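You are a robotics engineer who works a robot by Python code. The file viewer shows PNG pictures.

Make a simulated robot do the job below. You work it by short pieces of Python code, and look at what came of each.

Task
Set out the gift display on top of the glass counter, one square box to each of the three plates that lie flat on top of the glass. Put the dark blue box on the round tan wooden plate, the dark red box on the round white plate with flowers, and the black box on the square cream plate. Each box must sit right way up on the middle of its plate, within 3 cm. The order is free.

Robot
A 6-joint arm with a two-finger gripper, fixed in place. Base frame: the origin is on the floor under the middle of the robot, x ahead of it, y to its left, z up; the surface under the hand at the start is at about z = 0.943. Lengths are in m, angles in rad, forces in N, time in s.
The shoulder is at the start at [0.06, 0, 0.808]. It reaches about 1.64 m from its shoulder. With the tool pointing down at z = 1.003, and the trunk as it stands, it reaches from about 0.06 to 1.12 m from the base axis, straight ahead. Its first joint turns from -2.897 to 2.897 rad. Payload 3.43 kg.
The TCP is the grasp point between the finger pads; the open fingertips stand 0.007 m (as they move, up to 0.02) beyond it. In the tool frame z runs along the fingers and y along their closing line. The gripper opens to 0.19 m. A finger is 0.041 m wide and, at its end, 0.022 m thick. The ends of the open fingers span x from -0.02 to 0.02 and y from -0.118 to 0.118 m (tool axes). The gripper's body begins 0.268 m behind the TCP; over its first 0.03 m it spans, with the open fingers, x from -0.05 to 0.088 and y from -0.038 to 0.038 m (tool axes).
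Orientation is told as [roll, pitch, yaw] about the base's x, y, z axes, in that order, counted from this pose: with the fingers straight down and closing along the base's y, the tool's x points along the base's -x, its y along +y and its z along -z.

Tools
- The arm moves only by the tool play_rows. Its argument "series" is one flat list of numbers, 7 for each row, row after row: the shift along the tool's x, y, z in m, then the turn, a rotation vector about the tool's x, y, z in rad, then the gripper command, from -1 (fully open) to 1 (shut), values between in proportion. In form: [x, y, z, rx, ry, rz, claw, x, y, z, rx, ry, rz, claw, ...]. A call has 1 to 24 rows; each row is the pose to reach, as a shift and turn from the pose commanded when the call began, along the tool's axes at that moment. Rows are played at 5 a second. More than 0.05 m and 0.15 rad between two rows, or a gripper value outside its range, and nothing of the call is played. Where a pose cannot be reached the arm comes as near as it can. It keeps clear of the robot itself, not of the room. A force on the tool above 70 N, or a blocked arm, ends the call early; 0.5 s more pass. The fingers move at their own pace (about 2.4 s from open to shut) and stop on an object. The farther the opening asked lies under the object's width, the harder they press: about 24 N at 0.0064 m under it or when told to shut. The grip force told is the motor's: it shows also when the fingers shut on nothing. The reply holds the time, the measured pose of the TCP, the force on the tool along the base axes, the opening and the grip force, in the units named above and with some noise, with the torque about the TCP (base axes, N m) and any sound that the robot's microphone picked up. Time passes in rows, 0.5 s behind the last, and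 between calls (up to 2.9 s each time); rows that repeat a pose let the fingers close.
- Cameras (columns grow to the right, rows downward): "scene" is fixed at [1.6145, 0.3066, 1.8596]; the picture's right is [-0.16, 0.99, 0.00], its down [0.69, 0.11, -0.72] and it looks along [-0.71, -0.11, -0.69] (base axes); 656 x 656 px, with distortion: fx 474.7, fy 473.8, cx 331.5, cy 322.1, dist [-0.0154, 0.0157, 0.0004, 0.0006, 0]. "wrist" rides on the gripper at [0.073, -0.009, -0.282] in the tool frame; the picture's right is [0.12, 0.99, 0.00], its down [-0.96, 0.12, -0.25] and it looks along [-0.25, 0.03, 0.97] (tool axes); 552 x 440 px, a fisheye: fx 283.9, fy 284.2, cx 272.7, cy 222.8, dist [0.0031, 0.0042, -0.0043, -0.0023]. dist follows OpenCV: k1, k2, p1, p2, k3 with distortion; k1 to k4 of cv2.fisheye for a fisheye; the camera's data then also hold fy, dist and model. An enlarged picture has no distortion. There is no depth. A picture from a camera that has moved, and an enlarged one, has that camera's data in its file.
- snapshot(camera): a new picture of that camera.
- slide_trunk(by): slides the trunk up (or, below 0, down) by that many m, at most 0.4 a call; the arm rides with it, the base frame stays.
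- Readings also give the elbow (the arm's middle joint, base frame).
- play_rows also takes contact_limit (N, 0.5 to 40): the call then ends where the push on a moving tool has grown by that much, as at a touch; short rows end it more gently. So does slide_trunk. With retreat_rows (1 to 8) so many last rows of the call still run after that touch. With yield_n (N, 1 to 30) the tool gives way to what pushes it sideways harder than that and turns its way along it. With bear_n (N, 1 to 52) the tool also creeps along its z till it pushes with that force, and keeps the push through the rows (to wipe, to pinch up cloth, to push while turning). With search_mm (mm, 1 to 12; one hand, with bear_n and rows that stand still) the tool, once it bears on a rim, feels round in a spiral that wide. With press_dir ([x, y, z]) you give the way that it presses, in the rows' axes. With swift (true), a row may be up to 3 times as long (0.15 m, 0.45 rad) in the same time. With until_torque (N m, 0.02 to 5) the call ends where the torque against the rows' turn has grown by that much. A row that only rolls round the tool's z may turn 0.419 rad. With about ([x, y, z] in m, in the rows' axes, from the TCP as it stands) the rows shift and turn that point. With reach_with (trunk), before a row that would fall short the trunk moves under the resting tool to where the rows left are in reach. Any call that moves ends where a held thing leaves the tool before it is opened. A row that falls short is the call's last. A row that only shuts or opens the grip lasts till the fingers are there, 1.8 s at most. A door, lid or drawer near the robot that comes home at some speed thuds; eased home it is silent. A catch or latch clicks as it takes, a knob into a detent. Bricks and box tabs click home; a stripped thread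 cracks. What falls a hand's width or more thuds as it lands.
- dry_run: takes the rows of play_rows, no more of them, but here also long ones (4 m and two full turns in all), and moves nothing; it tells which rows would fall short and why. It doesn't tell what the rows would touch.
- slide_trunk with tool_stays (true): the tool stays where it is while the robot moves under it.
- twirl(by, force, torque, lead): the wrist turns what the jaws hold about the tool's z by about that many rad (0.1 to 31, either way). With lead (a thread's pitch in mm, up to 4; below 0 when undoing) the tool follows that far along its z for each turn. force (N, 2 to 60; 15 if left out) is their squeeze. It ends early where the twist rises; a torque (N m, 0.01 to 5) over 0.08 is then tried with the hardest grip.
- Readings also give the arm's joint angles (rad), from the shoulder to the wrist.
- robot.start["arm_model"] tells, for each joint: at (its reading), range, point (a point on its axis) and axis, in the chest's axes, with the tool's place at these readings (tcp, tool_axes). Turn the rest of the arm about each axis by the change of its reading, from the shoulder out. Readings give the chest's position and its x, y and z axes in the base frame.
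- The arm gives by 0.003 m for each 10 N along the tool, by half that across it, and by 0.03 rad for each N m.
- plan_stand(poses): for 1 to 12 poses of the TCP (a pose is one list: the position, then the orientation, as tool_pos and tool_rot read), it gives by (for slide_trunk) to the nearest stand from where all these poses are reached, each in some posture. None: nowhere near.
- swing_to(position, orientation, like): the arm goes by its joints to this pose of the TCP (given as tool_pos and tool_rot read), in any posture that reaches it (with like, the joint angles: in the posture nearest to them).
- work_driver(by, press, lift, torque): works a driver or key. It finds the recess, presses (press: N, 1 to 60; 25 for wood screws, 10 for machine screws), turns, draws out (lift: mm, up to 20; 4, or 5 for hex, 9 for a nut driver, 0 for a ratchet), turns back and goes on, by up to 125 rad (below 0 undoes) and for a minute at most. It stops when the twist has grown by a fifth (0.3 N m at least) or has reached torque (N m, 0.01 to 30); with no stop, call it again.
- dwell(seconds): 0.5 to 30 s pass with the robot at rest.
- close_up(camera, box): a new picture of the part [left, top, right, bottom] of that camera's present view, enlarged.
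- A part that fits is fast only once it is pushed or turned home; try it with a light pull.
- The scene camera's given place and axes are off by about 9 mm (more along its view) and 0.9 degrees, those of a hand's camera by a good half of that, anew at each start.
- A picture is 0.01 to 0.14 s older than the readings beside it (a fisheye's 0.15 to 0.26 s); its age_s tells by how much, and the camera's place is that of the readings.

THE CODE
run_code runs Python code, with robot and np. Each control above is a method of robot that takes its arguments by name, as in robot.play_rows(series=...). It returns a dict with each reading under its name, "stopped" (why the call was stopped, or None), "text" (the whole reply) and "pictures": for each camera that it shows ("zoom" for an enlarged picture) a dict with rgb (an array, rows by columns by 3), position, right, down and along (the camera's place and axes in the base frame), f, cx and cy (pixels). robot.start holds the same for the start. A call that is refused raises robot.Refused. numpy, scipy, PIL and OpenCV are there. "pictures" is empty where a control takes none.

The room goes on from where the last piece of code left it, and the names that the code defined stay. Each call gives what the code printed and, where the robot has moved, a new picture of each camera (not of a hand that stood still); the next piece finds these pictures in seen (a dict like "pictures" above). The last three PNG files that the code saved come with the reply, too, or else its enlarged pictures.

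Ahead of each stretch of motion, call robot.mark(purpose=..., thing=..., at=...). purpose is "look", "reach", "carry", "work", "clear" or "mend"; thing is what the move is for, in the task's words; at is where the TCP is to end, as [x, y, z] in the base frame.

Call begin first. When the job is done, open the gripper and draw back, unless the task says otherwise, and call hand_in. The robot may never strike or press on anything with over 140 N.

Request:
begin()

```text
The code runs in /workdir/runs/start0.
clock: 0.0
tool_pos: [0.6495, -0.3107, 1.2182]
tool_rot: [-0.001, 0.001, 0.0]
force: [-0.4, 0.1, -0.1]
wrist_torque: [0.01, -0.02, -0.04]
finger_gap: 0.1899
grasp_force: 0.1
joint angles: [0.485, 0.175, 0.0, 1.218, 0.0, 1.747, -0.483]
elbow: [0.211, -0.0808, 1.4971]
trunk travel left (down, up): [-0.183, 0.057]
chest position: [-0.001, 0.0001, 0.8085]
chest axes: [[1.0, -0.0002, -0.0001], [0.0002, 1.0, 0.0001], [0.0001, -0.0001, 1.0]]
at 0 s; pictures: scene, wrist
```

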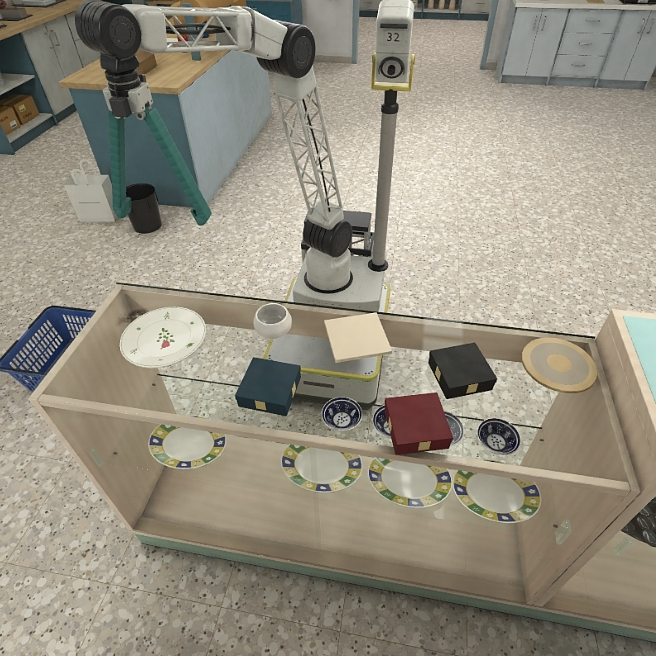

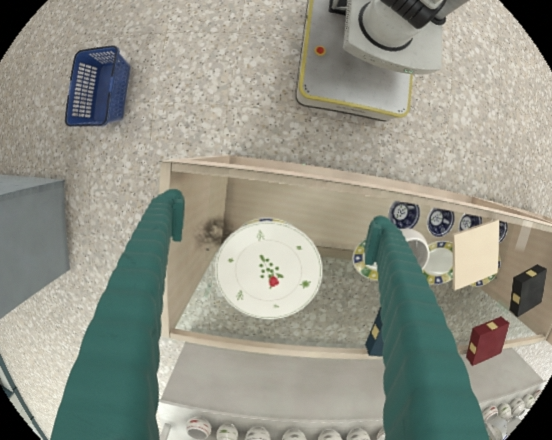

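```python
print(robot.start.keys())
print(robot.start['arm_model'])
for k,v in robot.start['pictures'].items():
    print(k,{a:b for a,b in v.items() if a!='rgb'})
z1=robot.close_up(camera='scene',box=[210,280,410,480])
z2=robot.close_up(camera='scene',box=[370,290,610,530])
z3=robot.close_up(camera='scene',box=[100,250,310,460])
print(z1['text'])
print({a:b for a,b in z1['pictures']['zoom'].items() if a!='rgb'}, z1['pictures']['zoom']['rgb'].shape)
```

```text
dict_keys(['stopped', 'text', 'clock', 'tool_pos', 'tool_rot', 'force', 'wrist_torque', 'finger_gap', 'grasp_force', 'joint angles', 'elbow', 'trunk travel left (down, up)', 'chest position', 'chest axes', 'pictures', 'arm_model'])
{'at': [0.4845, 0.17523, 0.0, 1.21841, 0.0, 1.74777, -0.48433], 'range': [[-2.86234, 2.86234], [-1.46608, 2.05949], [0.0, 0.0], [0.03491, 2.56563], [-2.86234, 2.86234], [-2.00713, 2.00713], [-3.00197, 3.00197]], 'point': [[0.06, 0.0, -0.2143], [0.06, 0.0, 0.0001], [0.0927, -0.0172, 0.2091], [0.2106, -0.0792, 0.6886], [0.346, -0.1505, 0.7643], [0.6495, -0.3102, 0.8257], [0.6495, -0.3102, 0.7557]], 'axis': [[0.0001, -0.0001, -1.0], [0.4657, 0.8849, 0.0], [0.0, 0.0, 0.0], [0.4657, 0.8849, 0.0], [0.8711, -0.4584, 0.1762], [0.4657, 0.8849, -0.0001], [0.0001, -0.0001, -1.0]], 'slides': [False, False, False, False, False, False, False], 'tcp': [0.6495, -0.3102, 0.4107], 'tool_axes': [[-1.0, 0.0002, -0.0001], [0.0002, 1.0, -0.0001], [0.0001, -0.0001, -1.0]]}
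scene {'position': array([1.6145, 0.3066, 1.8596]), 'right': array([-0.1573,  0.9876,  0.    ]), 'down': array([ 0.6862,  0.1093, -0.7191]), 'along': array([-0.7102, -0.1131, -0.6949]), 'f': 474.7, 'cx': 331.5, 'cy': 322.1, 'fy': 473.8, 'dist': array([-0.0154,  0.0157,  0.0004,  0.0006,  0.    ]), 'model': 'radial', 'age_s': 0.015}
wrist {'position': array([ 0.5757, -0.3203,  1.5017]), 'right': array([-1.191e-01,  9.929e-01, -3.000e-04]), 'down': array([0.9623, 0.1155, 0.2459]), 'along': array([ 0.2442,  0.029 , -0.9693]), 'f': 283.9, 'cx': 272.7, 'cy': 222.8, 'fy': 284.2, 'dist': array([ 0.0031,  0.0042, -0.0043, -0.0023]), 'model': 'fisheye', 'age_s': 0.243}
3.27 times; it has an f, cx and cy of its own
{'position': array([1.6145, 0.3066, 1.8596]), 'right': array([-0.1573,  0.9876,  0.    ]), 'down': array([ 0.6862,  0.1093, -0.7191]), 'along': array([-0.7102, -0.1131, -0.6949]), 'f': 1551.1, 'cx': 398.6, 'cy': 137.9, 'age_s': 0.015} (656, 656, 3)
at 0 s; pictures: 002_zoom.png, 003_zoom.png, 004_zoom.png
```

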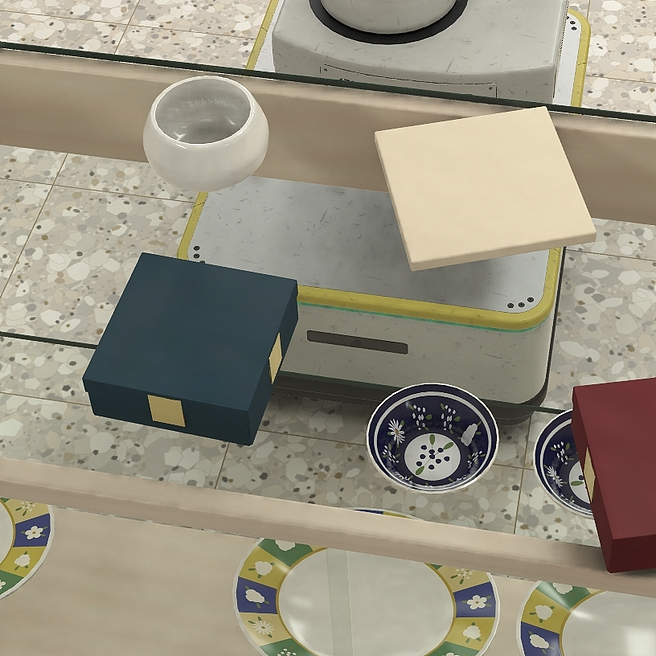

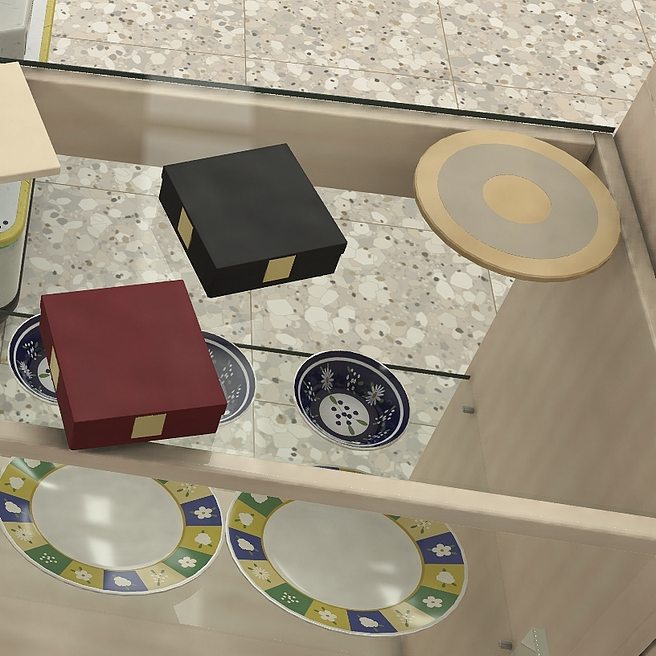

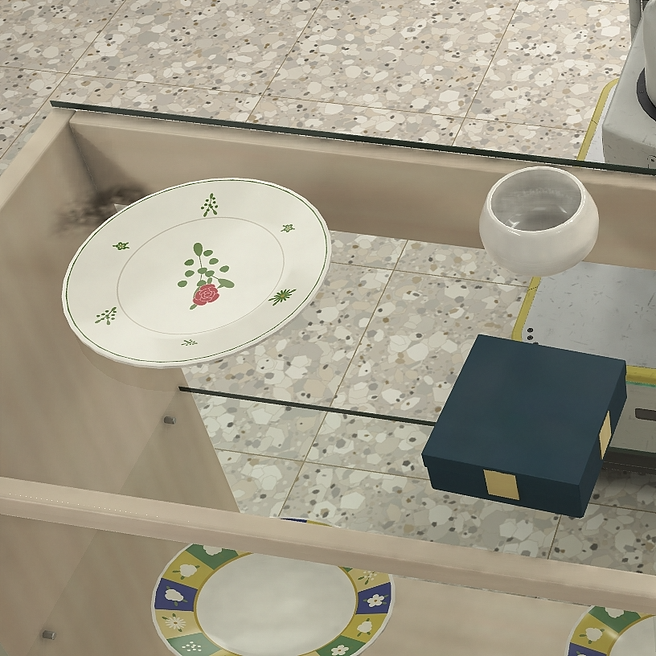

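```python
zb=robot.close_up(camera='scene',box=[213,332,323,442])['pictures']['zoom']
zr=robot.close_up(camera='scene',box=[364,368,474,478])['pictures']['zoom']
zk=robot.close_up(camera='scene',box=[408,315,518,425])['pictures']['zoom']
```

```text
at 0 s; pictures: 005_zoom.png, 006_zoom.png, 007_zoom.png
```

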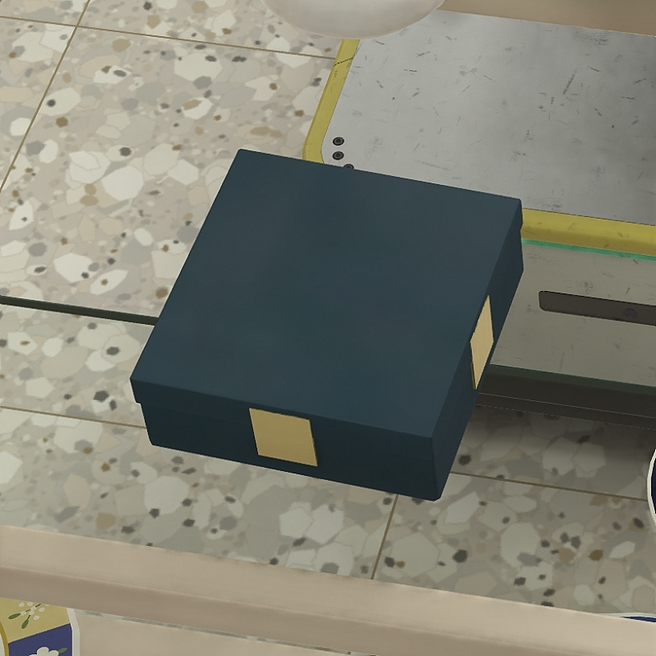

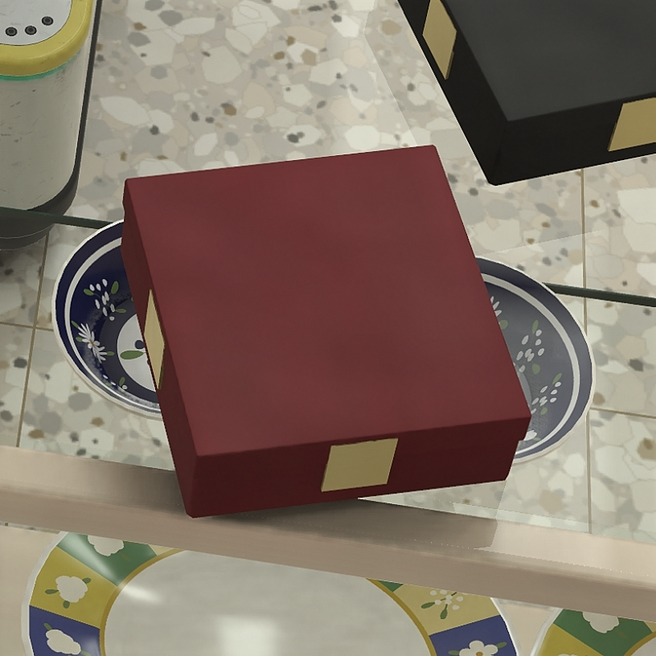

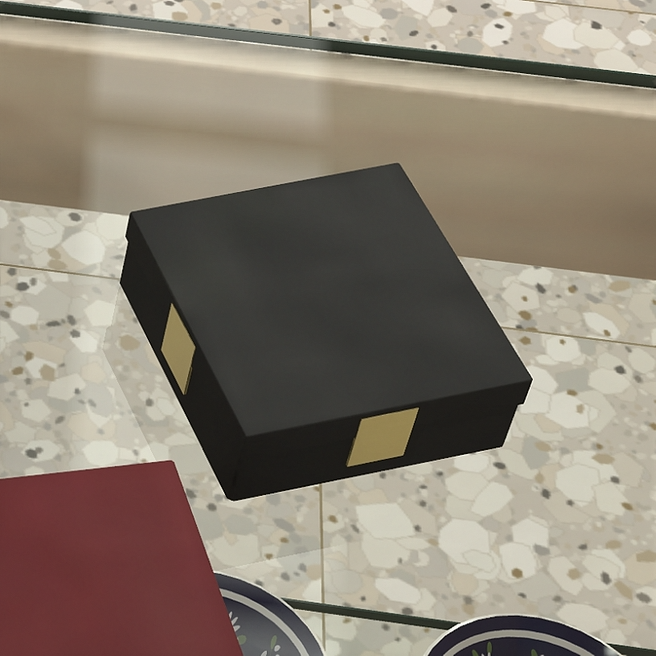

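```python
import cv2
from scipy.optimize import least_squares
from scipy.spatial.transform import Rotation as Ro
def ray(p,u,v):
    if 'model' in p and p.get('model')=='fisheye':
        K=np.array([[p['f'],0,p['cx']],[0,p['fy'],p['cy']],[0,0,1]])
        x,y=cv2.fisheye.undistortPoints(np.array([[[u,v]]],float),K,np.array(p['dist']))[0,0]
    elif p.get('model')=='radial':
        K=np.array([[p['f'],0,p['cx']],[0,p['fy'],p['cy']],[0,0,1]])
        x,y=cv2.undistortPoints(np.array([[[u,v]]],float),K,np.array(p['dist']))[0,0]
    else:
        x=(u-p['cx'])/p['f'];y=(v-p['cy'])/p['f']
    d=x*p['right']+y*p['down']+p['along']
    return np.array(p['position']),d/np.linalg.norm(d)
def onz(p,u,v,z):
    o,d=ray(p,u,v);return o+d*(z-o[2])/d[2]
def proj(p,X):
    X=np.atleast_2d(X)-p['position']
    c=np.stack([X@p['right'],X@p['down'],X@p['along']],1)
    if p.get('model')=='fisheye':
        K=np.array([[p['f'],0,p['cx']],[0,p['fy'],p['cy']],[0,0,1]])
        return cv2.fisheye.projectPoints(c[None].astype(float),np.zeros(3),np.zeros(3),K,np.array(p['dist']))[0][0]
    if p.get('model')=='radial':
        K=np.array([[p['f'],0,p['cx']],[0,p['fy'],p['cy']],[0,0,1]])
        return cv2.projectPoints(c.astype(float),np.zeros(3),np.zeros(3),K,np.array(p['dist']))[0][:,0]
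    return np.stack([p['f']*c[:,0]/c[:,2]+p['cx'],p['f']*c[:,1]/c[:,2]+p['cy']],1)
tops={'blue':(zb,[(240,149),(521,199),(432,438),(130,378)],(440,499)),
'red':(zr,[(125,179),(435,145),(530,416),(197,457)],(192,517)),
'black':(zk,[(130,212),(400,163),(532,379),(247,436)],(231,500))}
for k,(p,c,b) in tops.items():
    B=onz(p,*b,0.943); print(k,'bottom',B)
    for z in (0.98,0.99,1.0):
        P=np.array([onz(p,*q,z) for q in c])
        e=np.roll(P,-1,0)-P
        print(z,P.mean(0).round(4),np.linalg.norm(e,axis=1).round(4),np.degrees(np.arctan2(e[:,1],e[:,0])).round(1),P[2:,:2].round(4).tolist())
w1=robot.close_up(camera='wrist',box=[190,190,350,350])['pictures']['zoom']
w2=robot.close_up(camera='wrist',box=[400,200,552,380])['pictures']['zoom']
w3=robot.close_up(camera='wrist',box=[330,280,430,380])['pictures']['zoom']
for w in (w1,w2,w3): print({a:b for a,b in w.items() if a!='rgb'},w['rgb'].shape)
```

```text
blue bottom [1.00176551 0.10452367 0.943     ]
0.98 [0.9345 0.0473 0.98  ] [0.1215 0.1225 0.122  0.1217] [ 86.   -4.2 -94.3 175.5] [[1.0, 0.1035], [0.9908, -0.0182]]
0.99 [0.9422 0.0502 0.99  ] [0.1201 0.1211 0.1206 0.1203] [ 86.   -4.2 -94.3 175.5] [[1.007, 0.1058], [0.9979, -0.0145]]
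1.0 [0.95   0.0532 1.    ] [0.1187 0.1197 0.1192 0.1189] [ 86.   -4.2 -94.3 175.5] [[1.0139, 0.1081], [1.005, -0.0108]]
red bottom [1.06308806 0.35995654 0.943     ]
0.98 [0.9848 0.3995 0.98  ] [0.1231 0.1221 0.1222 0.1225] [ 106.7   15.9  -73.1 -163.6] [[1.0258, 0.475], [1.0613, 0.3581]]
0.99 [0.992  0.3985 0.99  ] [0.1217 0.1207 0.1208 0.1212] [ 106.7   15.9  -73.1 -163.6] [[1.0325, 0.4731], [1.0676, 0.3575]]
1.0 [0.9991 0.3974 1.    ] [0.1203 0.1193 0.1194 0.1198] [ 106.7   15.9  -73.1 -163.6] [[1.0392, 0.4712], [1.0739, 0.3569]]
black bottom [0.89504713 0.46981316 0.943     ]
0.98 [0.8116 0.5035 0.98  ] [0.1236 0.1219 0.1224 0.1223] [ 112.4   21.8  -67.4 -157.6] [[0.8447, 0.5829], [0.8917, 0.4699]]
0.99 [0.8208 0.5012 0.99  ] [0.1222 0.1205 0.121  0.1209] [ 112.4   21.8  -67.4 -157.6] [[0.8535, 0.5797], [0.8999, 0.468]]
1.0 [0.8299 0.499  1.    ] [0.1208 0.1191 0.1196 0.1195] [ 112.4   21.8  -67.4 -157.6] [[0.8622, 0.5766], [0.9081, 0.4662]]
{'position': array([ 0.5757, -0.3203,  1.5017]), 'right': array([-1.191e-01,  9.929e-01, -3.000e-04]), 'down': array([0.9623, 0.1155, 0.2459]), 'along': array([ 0.2442,  0.029 , -0.9693]), 'f': 887.7, 'cx': 285.8, 'cy': 109.0, 'age_s': 0.243} (552, 552, 3)
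{'position': array([ 0.5757, -0.3203,  1.5017]), 'right': array([-1.191e-01,  9.929e-01, -3.000e-04]), 'down': array([0.9623, 0.1155, 0.2459]), 'along': array([ 0.2442,  0.029 , -0.9693]), 'f': 243.4, 'cx': 29.7, 'cy': 29.7, 'age_s': 0.243} (552, 552, 3)
{'position': array([ 0.5757, -0.3203,  1.5017]), 'right': array([-1.191e-01,  9.929e-01, -3.000e-04]), 'down': array([0.9623, 0.1155, 0.2459]), 'along': array([ 0.2442,  0.029 , -0.9693]), 'f': 1117.5, 'cx': -232.2, 'cy': -231.1, 'age_s': 0.243} (552, 552, 3)
at 0 s; pictures: 008_zoom.png, 009_zoom.png, 010_zoom.png
```

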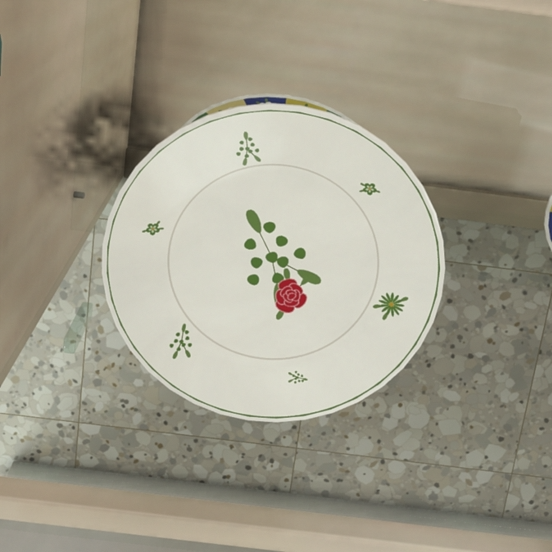

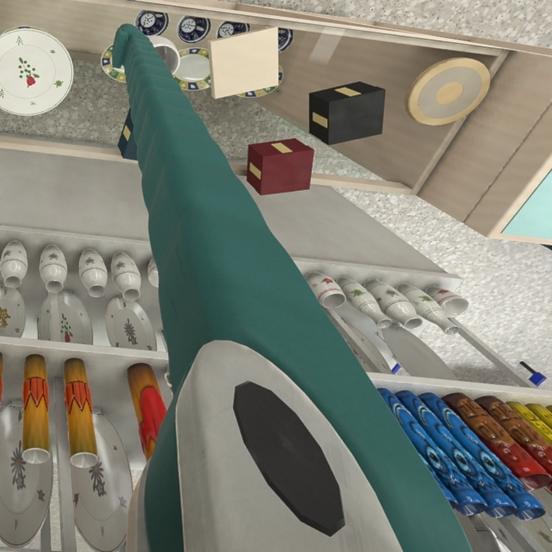

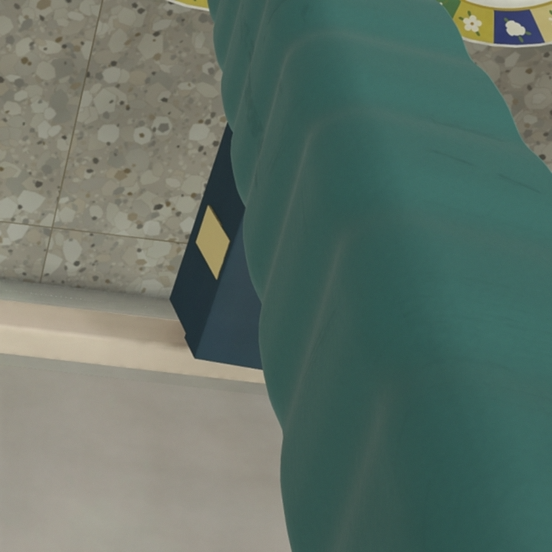

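```python
w4=robot.close_up(camera='wrist',box=[445,215,510,295])['pictures']['zoom']
w5=robot.close_up(camera='wrist',box=[460,310,520,370])['pictures']['zoom']
w6=robot.close_up(camera='wrist',box=[500,260,552,320])['pictures']['zoom']
for w in (w4,w5,w6): print({a:b for a,b in w.items() if a in('f','cx','cy')},w['rgb'].shape)
```

```text
{'f': 1241.9, 'cx': -861.2, 'cy': 83.4} (552, 552, 3)
{'f': 964.5, 'cx': -776.7, 'cy': -299.9} (552, 552, 3)
{'f': 950.8, 'cx': -984.8, 'cy': -71.7} (552, 552, 3)
at 0 s; pictures: 011_zoom.png, 012_zoom.png, 013_zoom.png
```

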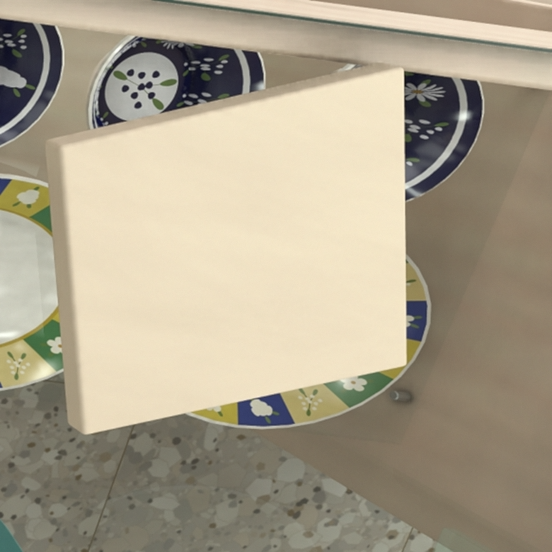

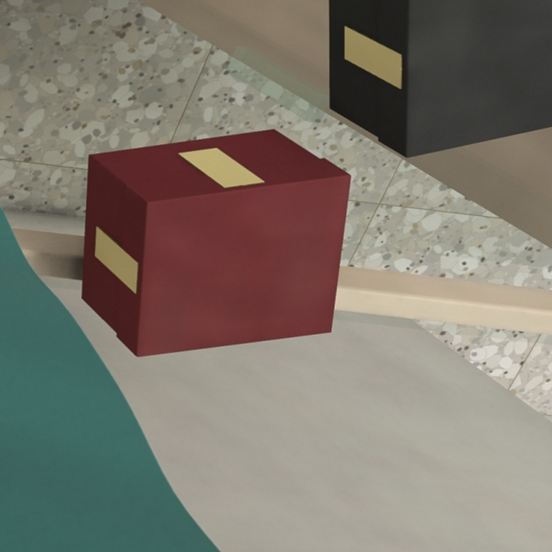

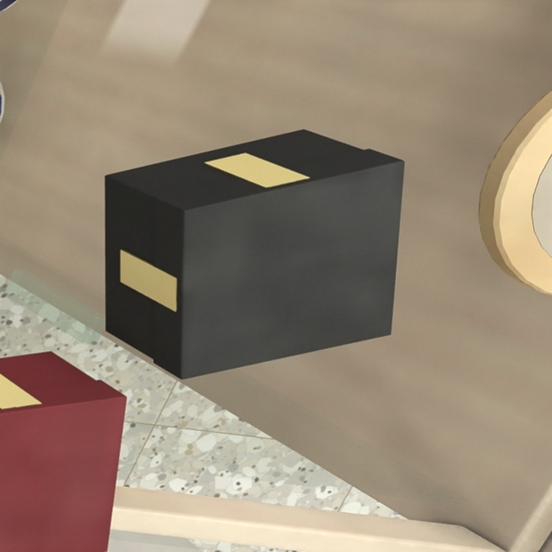

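```python
zs=robot.close_up(camera='scene',box=[303,283,413,393])['pictures']['zoom']
zt=robot.close_up(camera='scene',box=[505,305,625,425])['pictures']['zoom']
zw=robot.close_up(camera='scene',box=[108,282,218,392])['pictures']['zoom']
```

```text
at 0 s; pictures: 014_zoom.png, 015_zoom.png, 016_zoom.png
```

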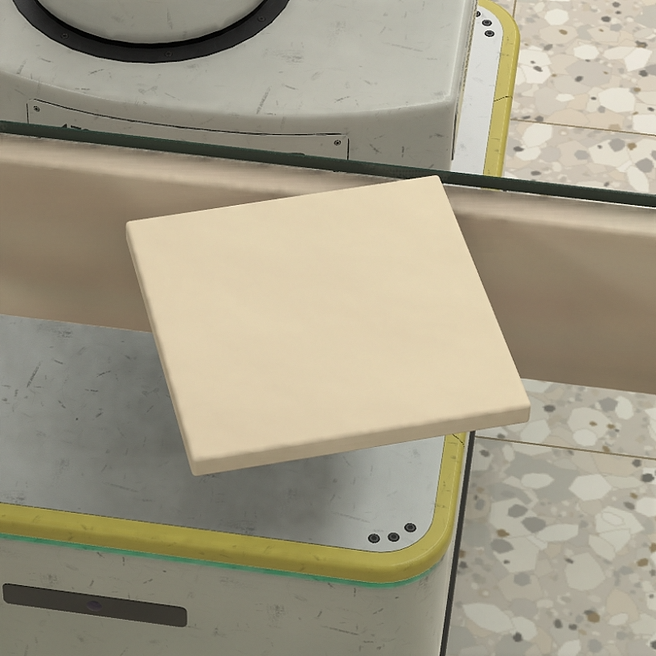

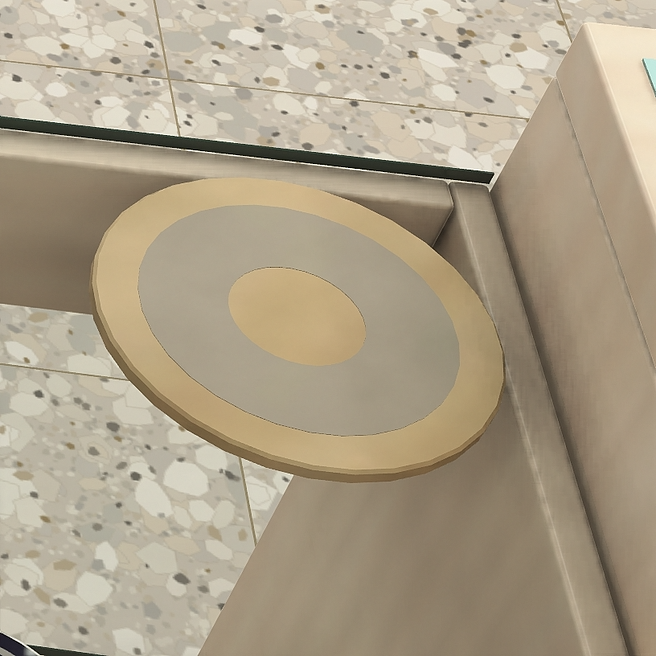

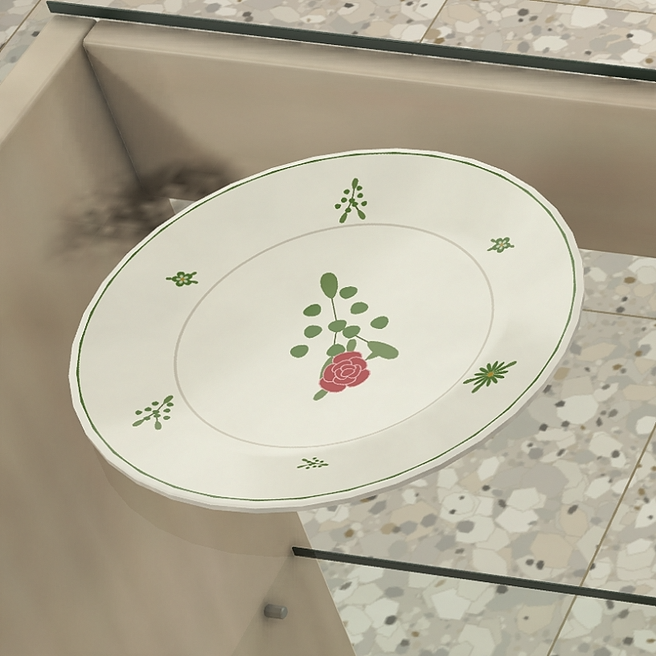

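```python
def tri(obs):
    A=np.zeros((3,3));b=np.zeros(3)
    rs=[ray(p,u,v) for p,(u,v) in obs]
    for o,d in rs:
        M=np.eye(3)-np.outer(d,d);A+=M;b+=M@o
    X=np.linalg.solve(A,b)
    return X,[np.linalg.norm(np.cross(X-o,d)) for o,d in rs]
# name: scene obs, wrist obs
pts={
'r0':((zr,(125,179)),(w5,(147,202))),
'r1':((zr,(435,145)),(w5,(350,175))),
'r2':((zr,(530,416)),(w5,(332,332))),
'r3':((zr,(197,457)),(w5,(138,356))),
'r3b':((zr,(192,517)),(w5,(82,298))),
'k0':((zk,(130,212)),(w6,(184,210))),
'k1':((zk,(400,163)),(w6,(404,161))),
'k2':((zk,(532,379)),(w6,(391,334))),
'k3':((zk,(247,436)),(w6,(182,379))),
'k3b':((zk,(231,500)),(w6,(106,330))),
'b3':((zb,(130,378)),(w3,(195,358))),
'b3b':((zb,(152,444)),(w3,(170,299))),
's0':((zs,(127,222)),(w4,(61,143))),
's1':((zs,(439,175)),(w4,(404,68))),
's2':((zs,(530,405)),(w4,(406,365))),
's3':((zs,(194,461)),(w4,(84,434))),
'rose':((zw,(346,372)),(w1,(290,295))),
'f1':((zw,(181,279)),(w1,(153,228))),
'f2':((zw,(500,245)),(w1,(370,188))),
'f3':((zw,(490,374)),(w1,(391,304))),
'leaf':((zw,(337,326)),(w1,(272,257))),
}
for k,o in pts.items():
    X,e=tri(o);print(k,X.round(4),np.round(e,4))
def adj(p,d):
    q=dict(p);R=Ro.from_rotvec(d[3:]).as_matrix()
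    q['position']=p['position']+d[:3]
    for a in('right','down','along'):q[a]=R@p[a]
    return q
names=list(pts)
def res(x):
    ds,dw=x[:6],x[6:12];X=x[12:].reshape(-1,3);r=[]
    for n,P in zip(names,X):
        (ps,us),(pw,uw)=pts[n]
        r+=list((proj(adj(ps,ds),P)[0]-us)/1.5);r+=list((proj(adj(pw,dw),P)[0]-uw)/1.5)
    r+=list(ds[:3]/0.006)+list(ds[3:]/0.009)+list(dw[:3]/0.003)+list(dw[3:]/0.006)
    D=dict(zip(names,X))
    for g in(['r0','r1','r2','r3','k0','k1','k2','k3','b3'],['s0','s1','s2','s3'],['r3b','k3b','b3b'],['f1','f2','f3']):
        z=np.array([D[n][2] for n in g]);r+=list((z-z.mean())/0.0007)
    r.append((D['r3b'][2]-0.943)/0.004)
    return np.array(r)
x0=np.r_[np.zeros(12),np.concatenate([tri(pts[n])[0] for n in names])]
s=least_squares(res,x0,x_scale=0.01);print(s.cost,s.x[:12].round(4))
for n,P in zip(names,s.x[12:].reshape(-1,3)):print(n,P.round(4))
ds,dw=s.x[:6],s.x[6:12]
```

```text
r0 [0.9574 0.3189 0.9906] [0.0062 0.0062]
r1 [0.9228 0.436  0.9915] [0.0052 0.0052]
r2 [1.0389 0.4691 0.9936] [0.0044 0.0044]
r3 [1.0736 0.3531 0.9922] [0.0057 0.0057]
r3b [1.0717 0.3545 0.9484] [0.0068 0.0068]
k0 [0.793  0.4191 0.9898] [0.0045 0.0045]
k1 [0.7464 0.5325 0.9906] [0.0035 0.0035]
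k2 [0.8592 0.5766 0.9926] [0.0031 0.0031]
k3 [0.9061 0.4645 0.9919] [0.0045 0.0045]
k3b [0.9036 0.4654 0.9476] [0.005 0.005]
b3 [ 1.0024 -0.024   0.9882] [0.0105 0.0105]
b3b [ 1.0008 -0.0223  0.9439] [0.0108 0.0108]
s0 [0.6884 0.1328 0.9498] [0.0078 0.0078]
s1 [0.6354 0.2745 0.952 ] [0.0062 0.0062]
s2 [0.7775 0.3264 0.9549] [0.0059 0.0059]
s3 [0.8318 0.1859 0.9535] [0.0077 0.0077]
rose [ 0.8382 -0.274   0.9465] [0.013 0.013]
f1 [ 0.7981 -0.3695  0.9527] [0.0131 0.0131]
f2 [ 0.7549 -0.232   0.9503] [0.0123 0.0123]
f3 [ 0.8347 -0.2061  0.9514] [0.0125 0.0125]
leaf [ 0.8119 -0.2893  0.9469] [0.013 0.013]
6.7251184009652265 [ 0.0019 -0.0055  0.0066 -0.0092 -0.0041  0.0112 -0.0005  0.0014 -0.0021
 -0.0085  0.0018  0.002 ]
r0 [0.9523 0.3023 0.988 ]
r1 [0.9171 0.4189 0.9879]
r2 [1.033  0.454  0.9881]
r3 [1.0686 0.3382 0.9878]
r3b [1.0666 0.3397 0.9438]
k0 [0.7885 0.3997 0.9882]
k1 [0.742  0.5123 0.9882]
k2 [0.8535 0.5586 0.9883]
k3 [0.9004 0.4471 0.9881]
k3b [0.8982 0.4479 0.944 ]
b3 [ 1.0009 -0.0383  0.9882]
b3b [ 0.9997 -0.0368  0.944 ]
s0 [0.6878 0.1131 0.9542]
s1 [0.6345 0.2531 0.9548]
s2 [0.774  0.307  0.9548]
s3 [0.8287 0.1678 0.9544]
rose [ 0.8409 -0.2881  0.9488]
f1 [ 0.8022 -0.3841  0.9544]
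f2 [ 0.7573 -0.2468  0.9544]
f3 [ 0.8363 -0.2205  0.9543]
leaf [ 0.8148 -0.3036  0.9494]
at 0 s; pictures: none, as the robot has not moved
```

```python
S=lambda p:adj(p,ds)
sc=robot.start['pictures']['scene']
for k,(p,c,b) in tops.items():
    P=np.array([onz(S(p),*q,0.988) for q in c]);e=np.roll(P,-1,0)-P
    print(k,P.mean(0).round(4),np.linalg.norm(e,axis=1).round(4),np.degrees(np.arctan2(e[:,1],e[:,0])).round(1))
def circ(P):
    A=np.c_[2*P[:,:2],np.ones(len(P))];s=np.linalg.lstsq(A,(P[:,:2]**2).sum(1),rcond=None)[0]
    return s[:2].round(4),np.sqrt(s[2]+s[0]**2+s[1]**2).round(4)
tanp=[(93,278),(133,203),(230,177),(350,199),(461,277),(504,368),(459,453),(368,475),(255,452),(135,370)]
print('tan',circ(np.array([onz(S(zt),*q,0.955) for q in tanp])),onz(S(zt),297,316,0.952))
wp=[(102,262),(152,153),(270,104),(392,150),(444,262),(390,378),(275,421),(156,380)]
print('white',circ(np.array([onz(adj(w1,dw),*q,0.958) for q in wp])))
P=np.array([onz(S(zs),*pts['s%d'%i][0][1],0.9545) for i in range(4)]);e=np.roll(P,-1,0)-P
print('sq',P.mean(0),np.linalg.norm(e,axis=1),np.degrees(np.arctan2(e[:,1],e[:,0])))
print('cab foot',onz(S(zt),492,190,0.94),onz(S(zt),656,610,0.94))
for z in(1.0,1.03,1.05,1.08):print('cab top',onz(S(zt),584,24,z),onz(S(zt),656,205,z))
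zc=z1['pictures']['zoom']
for z in (0.99,1.0,1.02):print('cup rim',onz(S(zc),203,110,z),onz(S(zc),152,110,z))
print('cup base',onz(S(zc),208,165,0.945))
print('counter',[onz(S(sc),*q,0.944).round(3) for q in[(117,284),(595,338),(31,401),(638,492)]])
g1=robot.close_up(camera='scene',box=[70,40,260,230])['pictures']['zoom']
g2=robot.close_up(camera='scene',box=[105,140,215,250])['pictures']['zoom']
T=np.array(robot.start['tool_pos'])
for cam in(g2,S(g2)):print(proj(cam,[T+[0,-0.106,-0.007],T+[0,0.106,-0.007],T+[0,-0.095,0],T+[0,0.095,0]]).round(0))
```

```text
blue [0.9444 0.0266 0.988 ] [0.1216 0.1217 0.1222 0.1211] [ 86.2  -3.7 -94.  176. ]
red [0.9928 0.3784 0.988 ] [0.1221 0.1212 0.1212 0.1219] [ 106.9   16.6  -72.8 -162.9]
black [0.821  0.4795 0.988 ] [0.1221 0.1209 0.1208 0.1215] [ 112.6   22.4  -67.2 -157. ]
tan (array([0.7483, 0.7257]), np.float64(0.0899)) [0.74456476 0.72775515 0.952     ]
white (array([ 0.8207, -0.3024]), np.float64(0.1125))
sq [0.73116864 0.21031443 0.9545    ] [0.1501893  0.14992172 0.14958935 0.15058245] [ 111.40398031   21.04982835  -68.34198685 -158.71977759]
cab foot [0.63283704 0.84138244 0.94      ] [0.87986238 0.85465988 0.94      ]
cab top [0.57130331 0.87574035 1.        ] [0.69465341 0.87772801 1.        ]
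cab top [0.60749804 0.85583779 1.03      ] [0.72657622 0.85775661 1.03      ]
cab top [0.63162787 0.84256941 1.05      ] [0.74785809 0.84444234 1.05      ]
cab top [0.6678226  0.82266685 1.08      ] [0.7797809  0.82447094 1.08      ]
cup rim [ 0.72152066 -0.02464552  0.99      ] [ 0.72820545 -0.06642451  0.99      ]
cup rim [ 0.73173354 -0.02092841  1.        ] [ 0.73834203 -0.0622306   1.        ]
cup rim [ 0.75215929 -0.01349419  1.02      ] [ 0.75861521 -0.05384278  1.02      ]
cup base [ 0.74043243 -0.01983228  0.945     ]
counter [array([ 0.62 , -0.547,  0.944]), array([0.63 , 0.84 , 0.944]), array([ 1.066, -0.537,  0.944]), array([1.072, 0.829, 0.944])]
[[ 50. 450.]
 [516. 492.]
 [ 68. 438.]
 [487. 475.]]
[[118. 457.]
 [578. 498.]
 [136. 445.]
 [550. 482.]]
at 0 s; pictures: 017_zoom.png, 018_zoom.png
```

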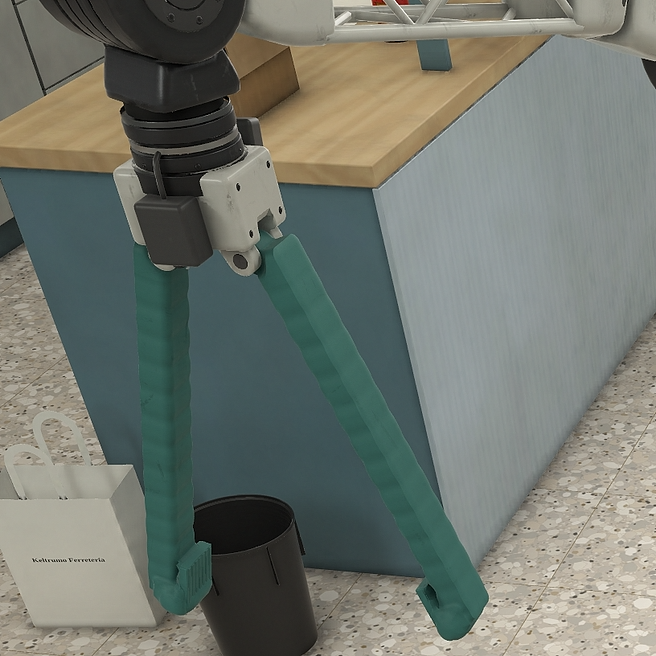

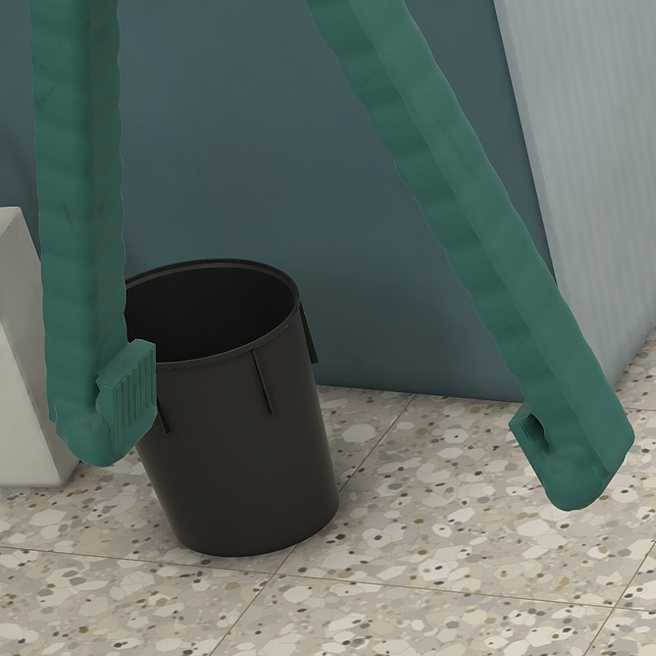

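```python
R0=np.diag([-1.,1,-1])
def Rtool(rpy): return Ro.from_euler('xyz',rpy).as_matrix()@R0
claw=lambda gap:float(np.clip(1-gap/0.095,-1,1))
state={'p':np.array([0.6495,-0.3105,1.2185]),'R':Rtool([0,0,0]),'c':-1.0}
def bez(P,n=60):
    P=np.array(P,float);t=np.linspace(0,1,n)[:,None,None];Q=np.broadcast_to(P,(n,)+P.shape)
    while Q.shape[1]>1:Q=Q[:,:-1]*(1-t)+Q[:,1:]*t
    return Q[:,0]
def prof(n,a=0.3):
    t=(np.arange(2000)+.5)/2000;v=np.minimum(1,np.minimum(t,1-t)/a);v=np.sin(v*np.pi/2)
    s=np.r_[0,np.cumsum(v)];s/=s[-1];return np.interp(np.arange(1,n+1)/n,np.linspace(0,1,2001),s)
def mkrows(path,yaw,c=None,n=None,turn=(0,1),vmax=0.045,a=0.3):
    path=np.array(path);L=np.r_[0,np.cumsum(np.linalg.norm(np.diff(path,axis=0),axis=1))]
    R=state['R'];rv=Ro.from_matrix(R.T@Rtool([0,0,np.radians(yaw)])).as_rotvec()
    c=state['c'] if c is None else c
    for m in ([n] if n else range(3,25)):
        s=prof(m,a);P=np.stack([np.interp(s*L[-1],L,path[:,i]) for i in range(3)],1)
        f=np.clip((s-turn[0])/(turn[1]-turn[0]),0,1)
        rows=np.c_[(P-state['p'])@R,f[:,None]*rv,np.full(m,c)]
        d=np.diff(np.vstack([np.zeros(7),rows]),axis=0)
        if np.linalg.norm(d[:,:3],axis=1).max()<=vmax and np.linalg.norm(d[:,3:6],axis=1).max()<=0.14:break
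    print('rows',m,'step',np.linalg.norm(d[:,:3],axis=1).max().round(4),np.linalg.norm(d[:,3:6],axis=1).max().round(3))
    return rows
def play(rows,**kw):
    rows=np.atleast_2d(np.array(rows,float))
    r=robot.play_rows(series=[float(x) for x in rows.ravel()],**kw)
    if r['stopped']:
        state['p']=np.array(r['tool_pos']);state['R']=Rtool(r['tool_rot'])
    else:
        state['p']=state['p']+state['R']@rows[-1,:3];state['R']=state['R']@Ro.from_rotvec(rows[-1,3:6]).as_matrix()
    state['c']=rows[-1,6]
    print({k:r[k] for k in('stopped','clock','tool_pos','tool_rot','force','wrist_torque','finger_gap','grasp_force')},'cmd',state['p'].round(4))
    for l in r['text'].split('\n'):
        if 'sound' in l or 'short' in l:print(l)
    return r
for p,y in[((0.944,0.027,0.97),86),((0.748,0.726,1.08),90),((0.993,0.378,1.08),107),((0.993,0.378,0.97),107),((0.82,-0.30,1.08),90)]:
    print(robot.plan_stand(poses=[list(p)+[0,0,float(np.radians(y))]])['text'])
H=np.array([0.9444,0.0266,1.04])
rows=mkrows(bez([state['p'],H+[-0.03,-0.035,0.13],H]),86.1,claw(0.165),turn=(0,0.92))
print(robot.dry_run(series=[float(x) for x in rows.ravel()])['text'])
```

```text
by: 0.0
by: None
by: None
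by: 0.0
by: 0.0
rows 15 step 0.0426 0.139
every row is in reach
at 0 s; pictures: scene, wrist
```

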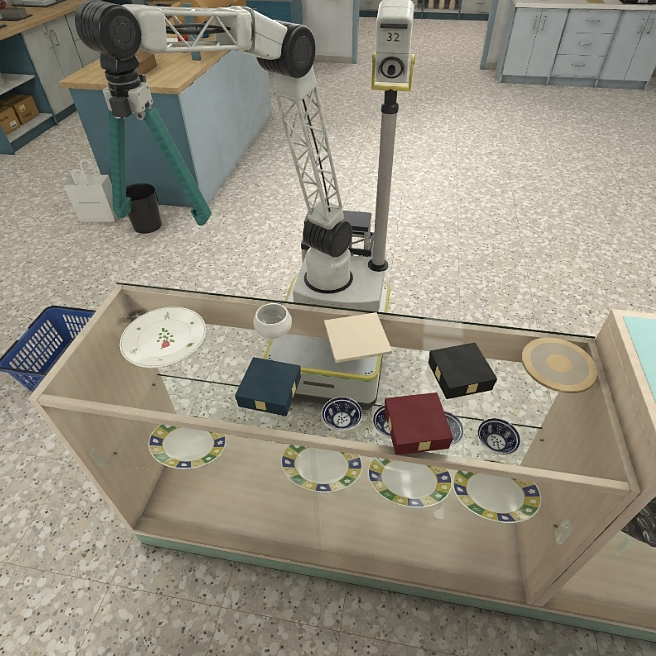

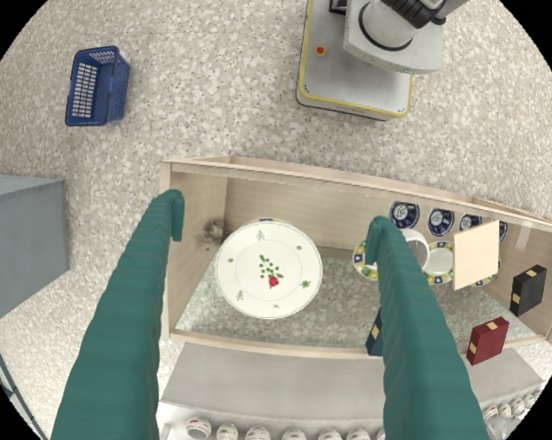

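```python
def one(p,y):
    R=state['R'];return [float(x) for x in np.r_[(np.array(p)-state['p'])@R,Ro.from_matrix(R.T@Rtool([0,0,np.radians(y)])).as_rotvec(),state['c']]]
for xy,y in[((0.748,0.726),90),((0.993,0.378),107)]:
    for z in(0.98,1.01,1.03,1.05,1.07):
        print(xy,z,robot.plan_stand(poses=[list(xy)+[z,0,0,float(np.radians(y))]])['text'],'|',robot.dry_run(series=one(xy+(z,),y))['text'])
am=robot.start['arm_model'];pt=np.array(am['point'])
print(np.linalg.norm(pt[3]-pt[1]),np.linalg.norm(pt[5]-pt[3]))
```

```text
(0.748, 0.726) 0.98 by: 0.0 | every row is in reach
(0.748, 0.726) 1.01 by: None | every row is in reach
(0.748, 0.726) 1.03 by: None | every row is in reach
(0.748, 0.726) 1.05 by: None | every row is in reach
(0.748, 0.726) 1.07 by: None | every row is in reach
(0.993, 0.378) 0.98 by: None | every row is in reach
(0.993, 0.378) 1.01 by: None | every row is in reach
(0.993, 0.378) 1.03 by: None | every row is in reach
(0.993, 0.378) 1.05 by: None | every row is in reach
(0.993, 0.378) 1.07 by: None | every row is in reach
0.7092145303080021 0.5145780990287091
at 0 s; pictures: scene, wrist
```

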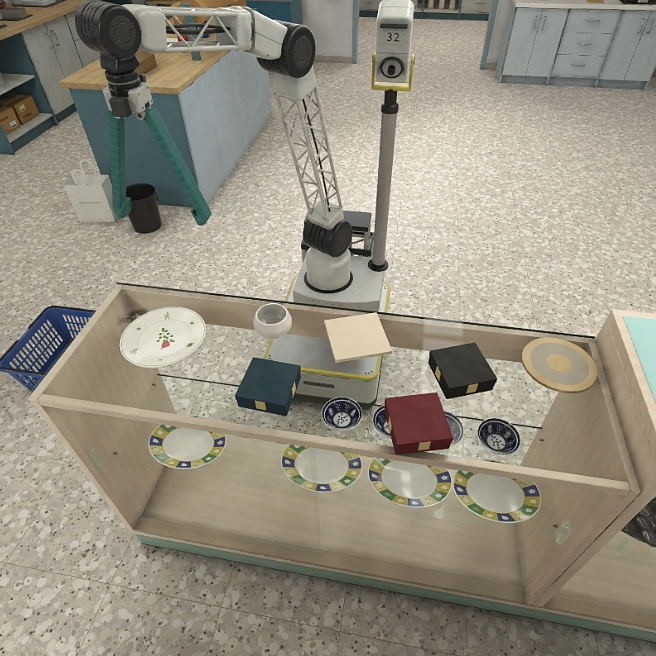

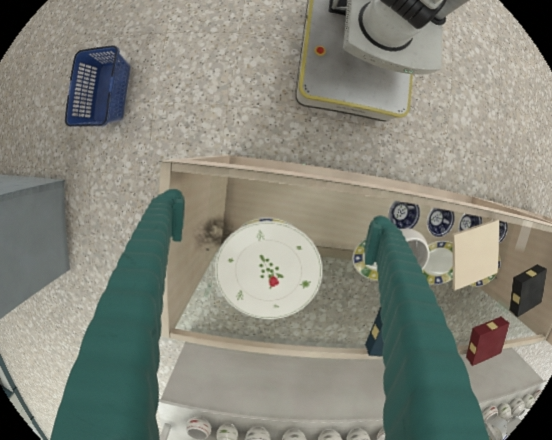

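```python
robot.mark(purpose='reach',thing='dark blue box',at=[0.9444,0.0266,0.971])
r=play(rows)
a1=robot.close_up(camera='wrist',box=[180,130,370,320])['pictures']['zoom']
print({a:b for a,b in a1.items() if a!='rgb'})
```

```text
{'stopped': None, 'clock': 3.5, 'tool_pos': [0.9464, 0.0283, 1.038], 'tool_rot': [0.003, 0.005, 1.501], 'force': [-0.7, 0.0, 0.5], 'wrist_torque': [-0.03, 0.04, -0.01], 'finger_gap': 0.1647, 'grasp_force': 0.0} cmd [0.9444 0.0266 1.04  ]
{'position': array([ 0.9505, -0.046 ,  1.3222]), 'right': array([-0.9988, -0.0496,  0.0025]), 'down': array([-0.0475,  0.9686,  0.2437]), 'along': array([-0.0146,  0.2433, -0.9699]), 'f': 761.9, 'cx': 268.7, 'cy': 268.8, 'age_s': 0.221}
at 3 s; pictures: scene, wrist, 048_zoom.png
```

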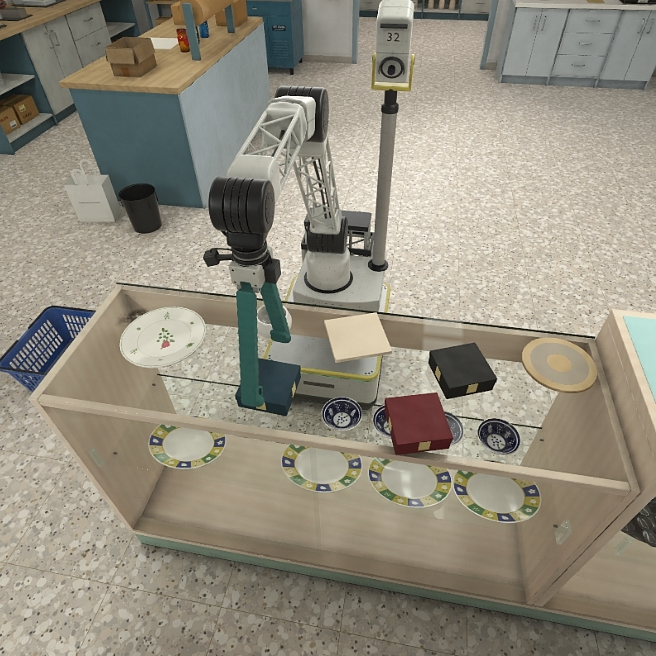

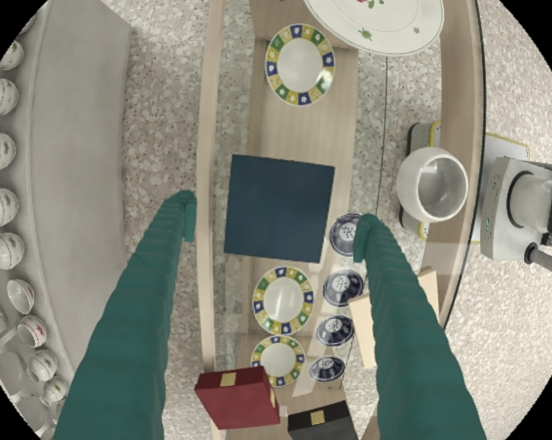

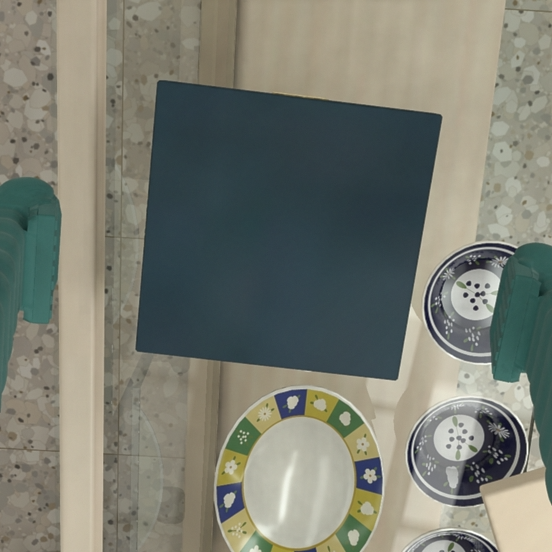

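```python
Rs=Rtool(robot.start['tool_rot'])
dwt=np.r_[Rs.T@dw[:3],Rs.T@dw[3:]]
def W(p,R=None):
    R=state['R'] if R is None else R
    return adj(p,np.r_[R@dwt[:3],R@dwt[3:]])
def quad(p,c,z):
    P=np.array([onz(p,*q,z) for q in c]);e=np.roll(P,-1,0)-P
    ang=np.degrees(np.arctan2(e[:,1],e[:,0]))
    print(P.mean(0).round(4),np.linalg.norm(e,axis=1).round(4),ang.round(1));return P.mean(0)
c=[(158,80),(442,114),(398,380),(135,351)]
quad(a1,c,0.988);quad(W(a1),c,0.988)
a2=robot.close_up(camera='wrist',box=[180,130,370,320])
print(a2['text']);a2=a2['pictures']['zoom'];print({a:b for a,b in a2.items() if a!='rgb'})
```

```text
[0.9397 0.023  0.988 ] [0.1226 0.1233 0.1237 0.1231] [176.2  86.4  -3.9 -94.2]
[0.9411 0.0213 0.988 ] [0.1217 0.1222 0.1228 0.1224] [176.3  86.5  -3.6 -94. ]
2.68 times; it has an f, cx and cy of its own
{'position': array([ 0.9505, -0.046 ,  1.3222]), 'right': array([-0.9988, -0.0496,  0.0025]), 'down': array([-0.0475,  0.9686,  0.2437]), 'along': array([-0.0146,  0.2433, -0.9699]), 'f': 761.9, 'cx': 268.7, 'cy': 268.8, 'age_s': 0.221}
at 3 s; pictures: 050_zoom.png
```

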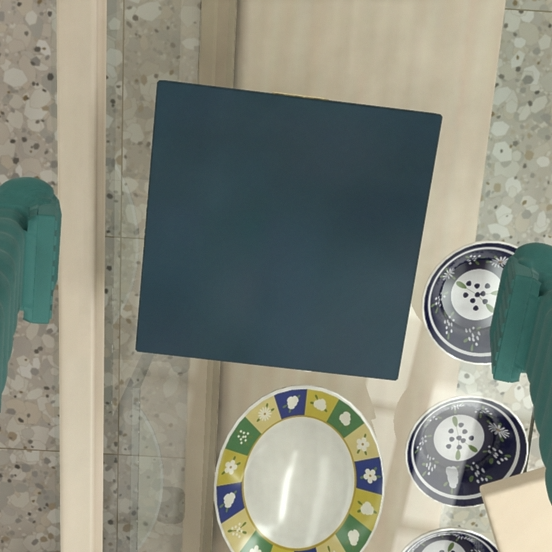

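```python
G=np.array([0.941,0.022,0.972])
robot.mark(purpose='reach',thing='dark blue box',at=G.tolist())
rows=mkrows(bez([state['p'],G+[0,0,0.04],G]),86.3,n=5)
last=rows[-1].copy();last[6]=claw(0.10)
r=play(np.vstack([rows,last]))
print(r['text'])
a1=robot.close_up(camera='wrist',box=[180,130,370,320])['pictures']['zoom']
a2=robot.close_up(camera='scene',box=[213,322,323,432])['pictures']['zoom']
```

```text
rows 5 step 0.0175 0.001
{'stopped': None, 'clock': 6.1, 'tool_pos': [0.9402, 0.0218, 0.9713], 'tool_rot': [-0.003, 0.002, 1.51], 'force': [-0.1, -0.4, -0.1], 'wrist_torque': [-0.02, 0.01, -0.01], 'finger_gap': 0.122, 'grasp_force': 22.9} cmd [0.941 0.022 0.972]
clock: 6.1
tool_pos: [0.9402, 0.0218, 0.9713]
tool_rot: [-0.003, 0.002, 1.51]
force: [-0.1, -0.4, -0.1]
wrist_torque: [-0.02, 0.01, -0.01]
finger_gap: 0.122
grasp_force: 22.9
joint angles: [-0.026, 0.476, 0.0, 1.243, -0.002, 1.421, -1.484]
elbow: [0.4239, 0.0079, 1.4135]
joints allow a turn about the tool's z of: [4.363, -1.396]
trunk travel left (down, up): [-0.183, 0.057]
chest position: [-0.0009, 0.0002, 0.8085]
chest axes: [[1.0, 0.0, -0.0001], [0.0, 1.0, -0.0001], [0.0001, 0.0001, 1.0]]
at 6 s; pictures: scene, wrist, 052_zoom.png, 053_zoom.png
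```

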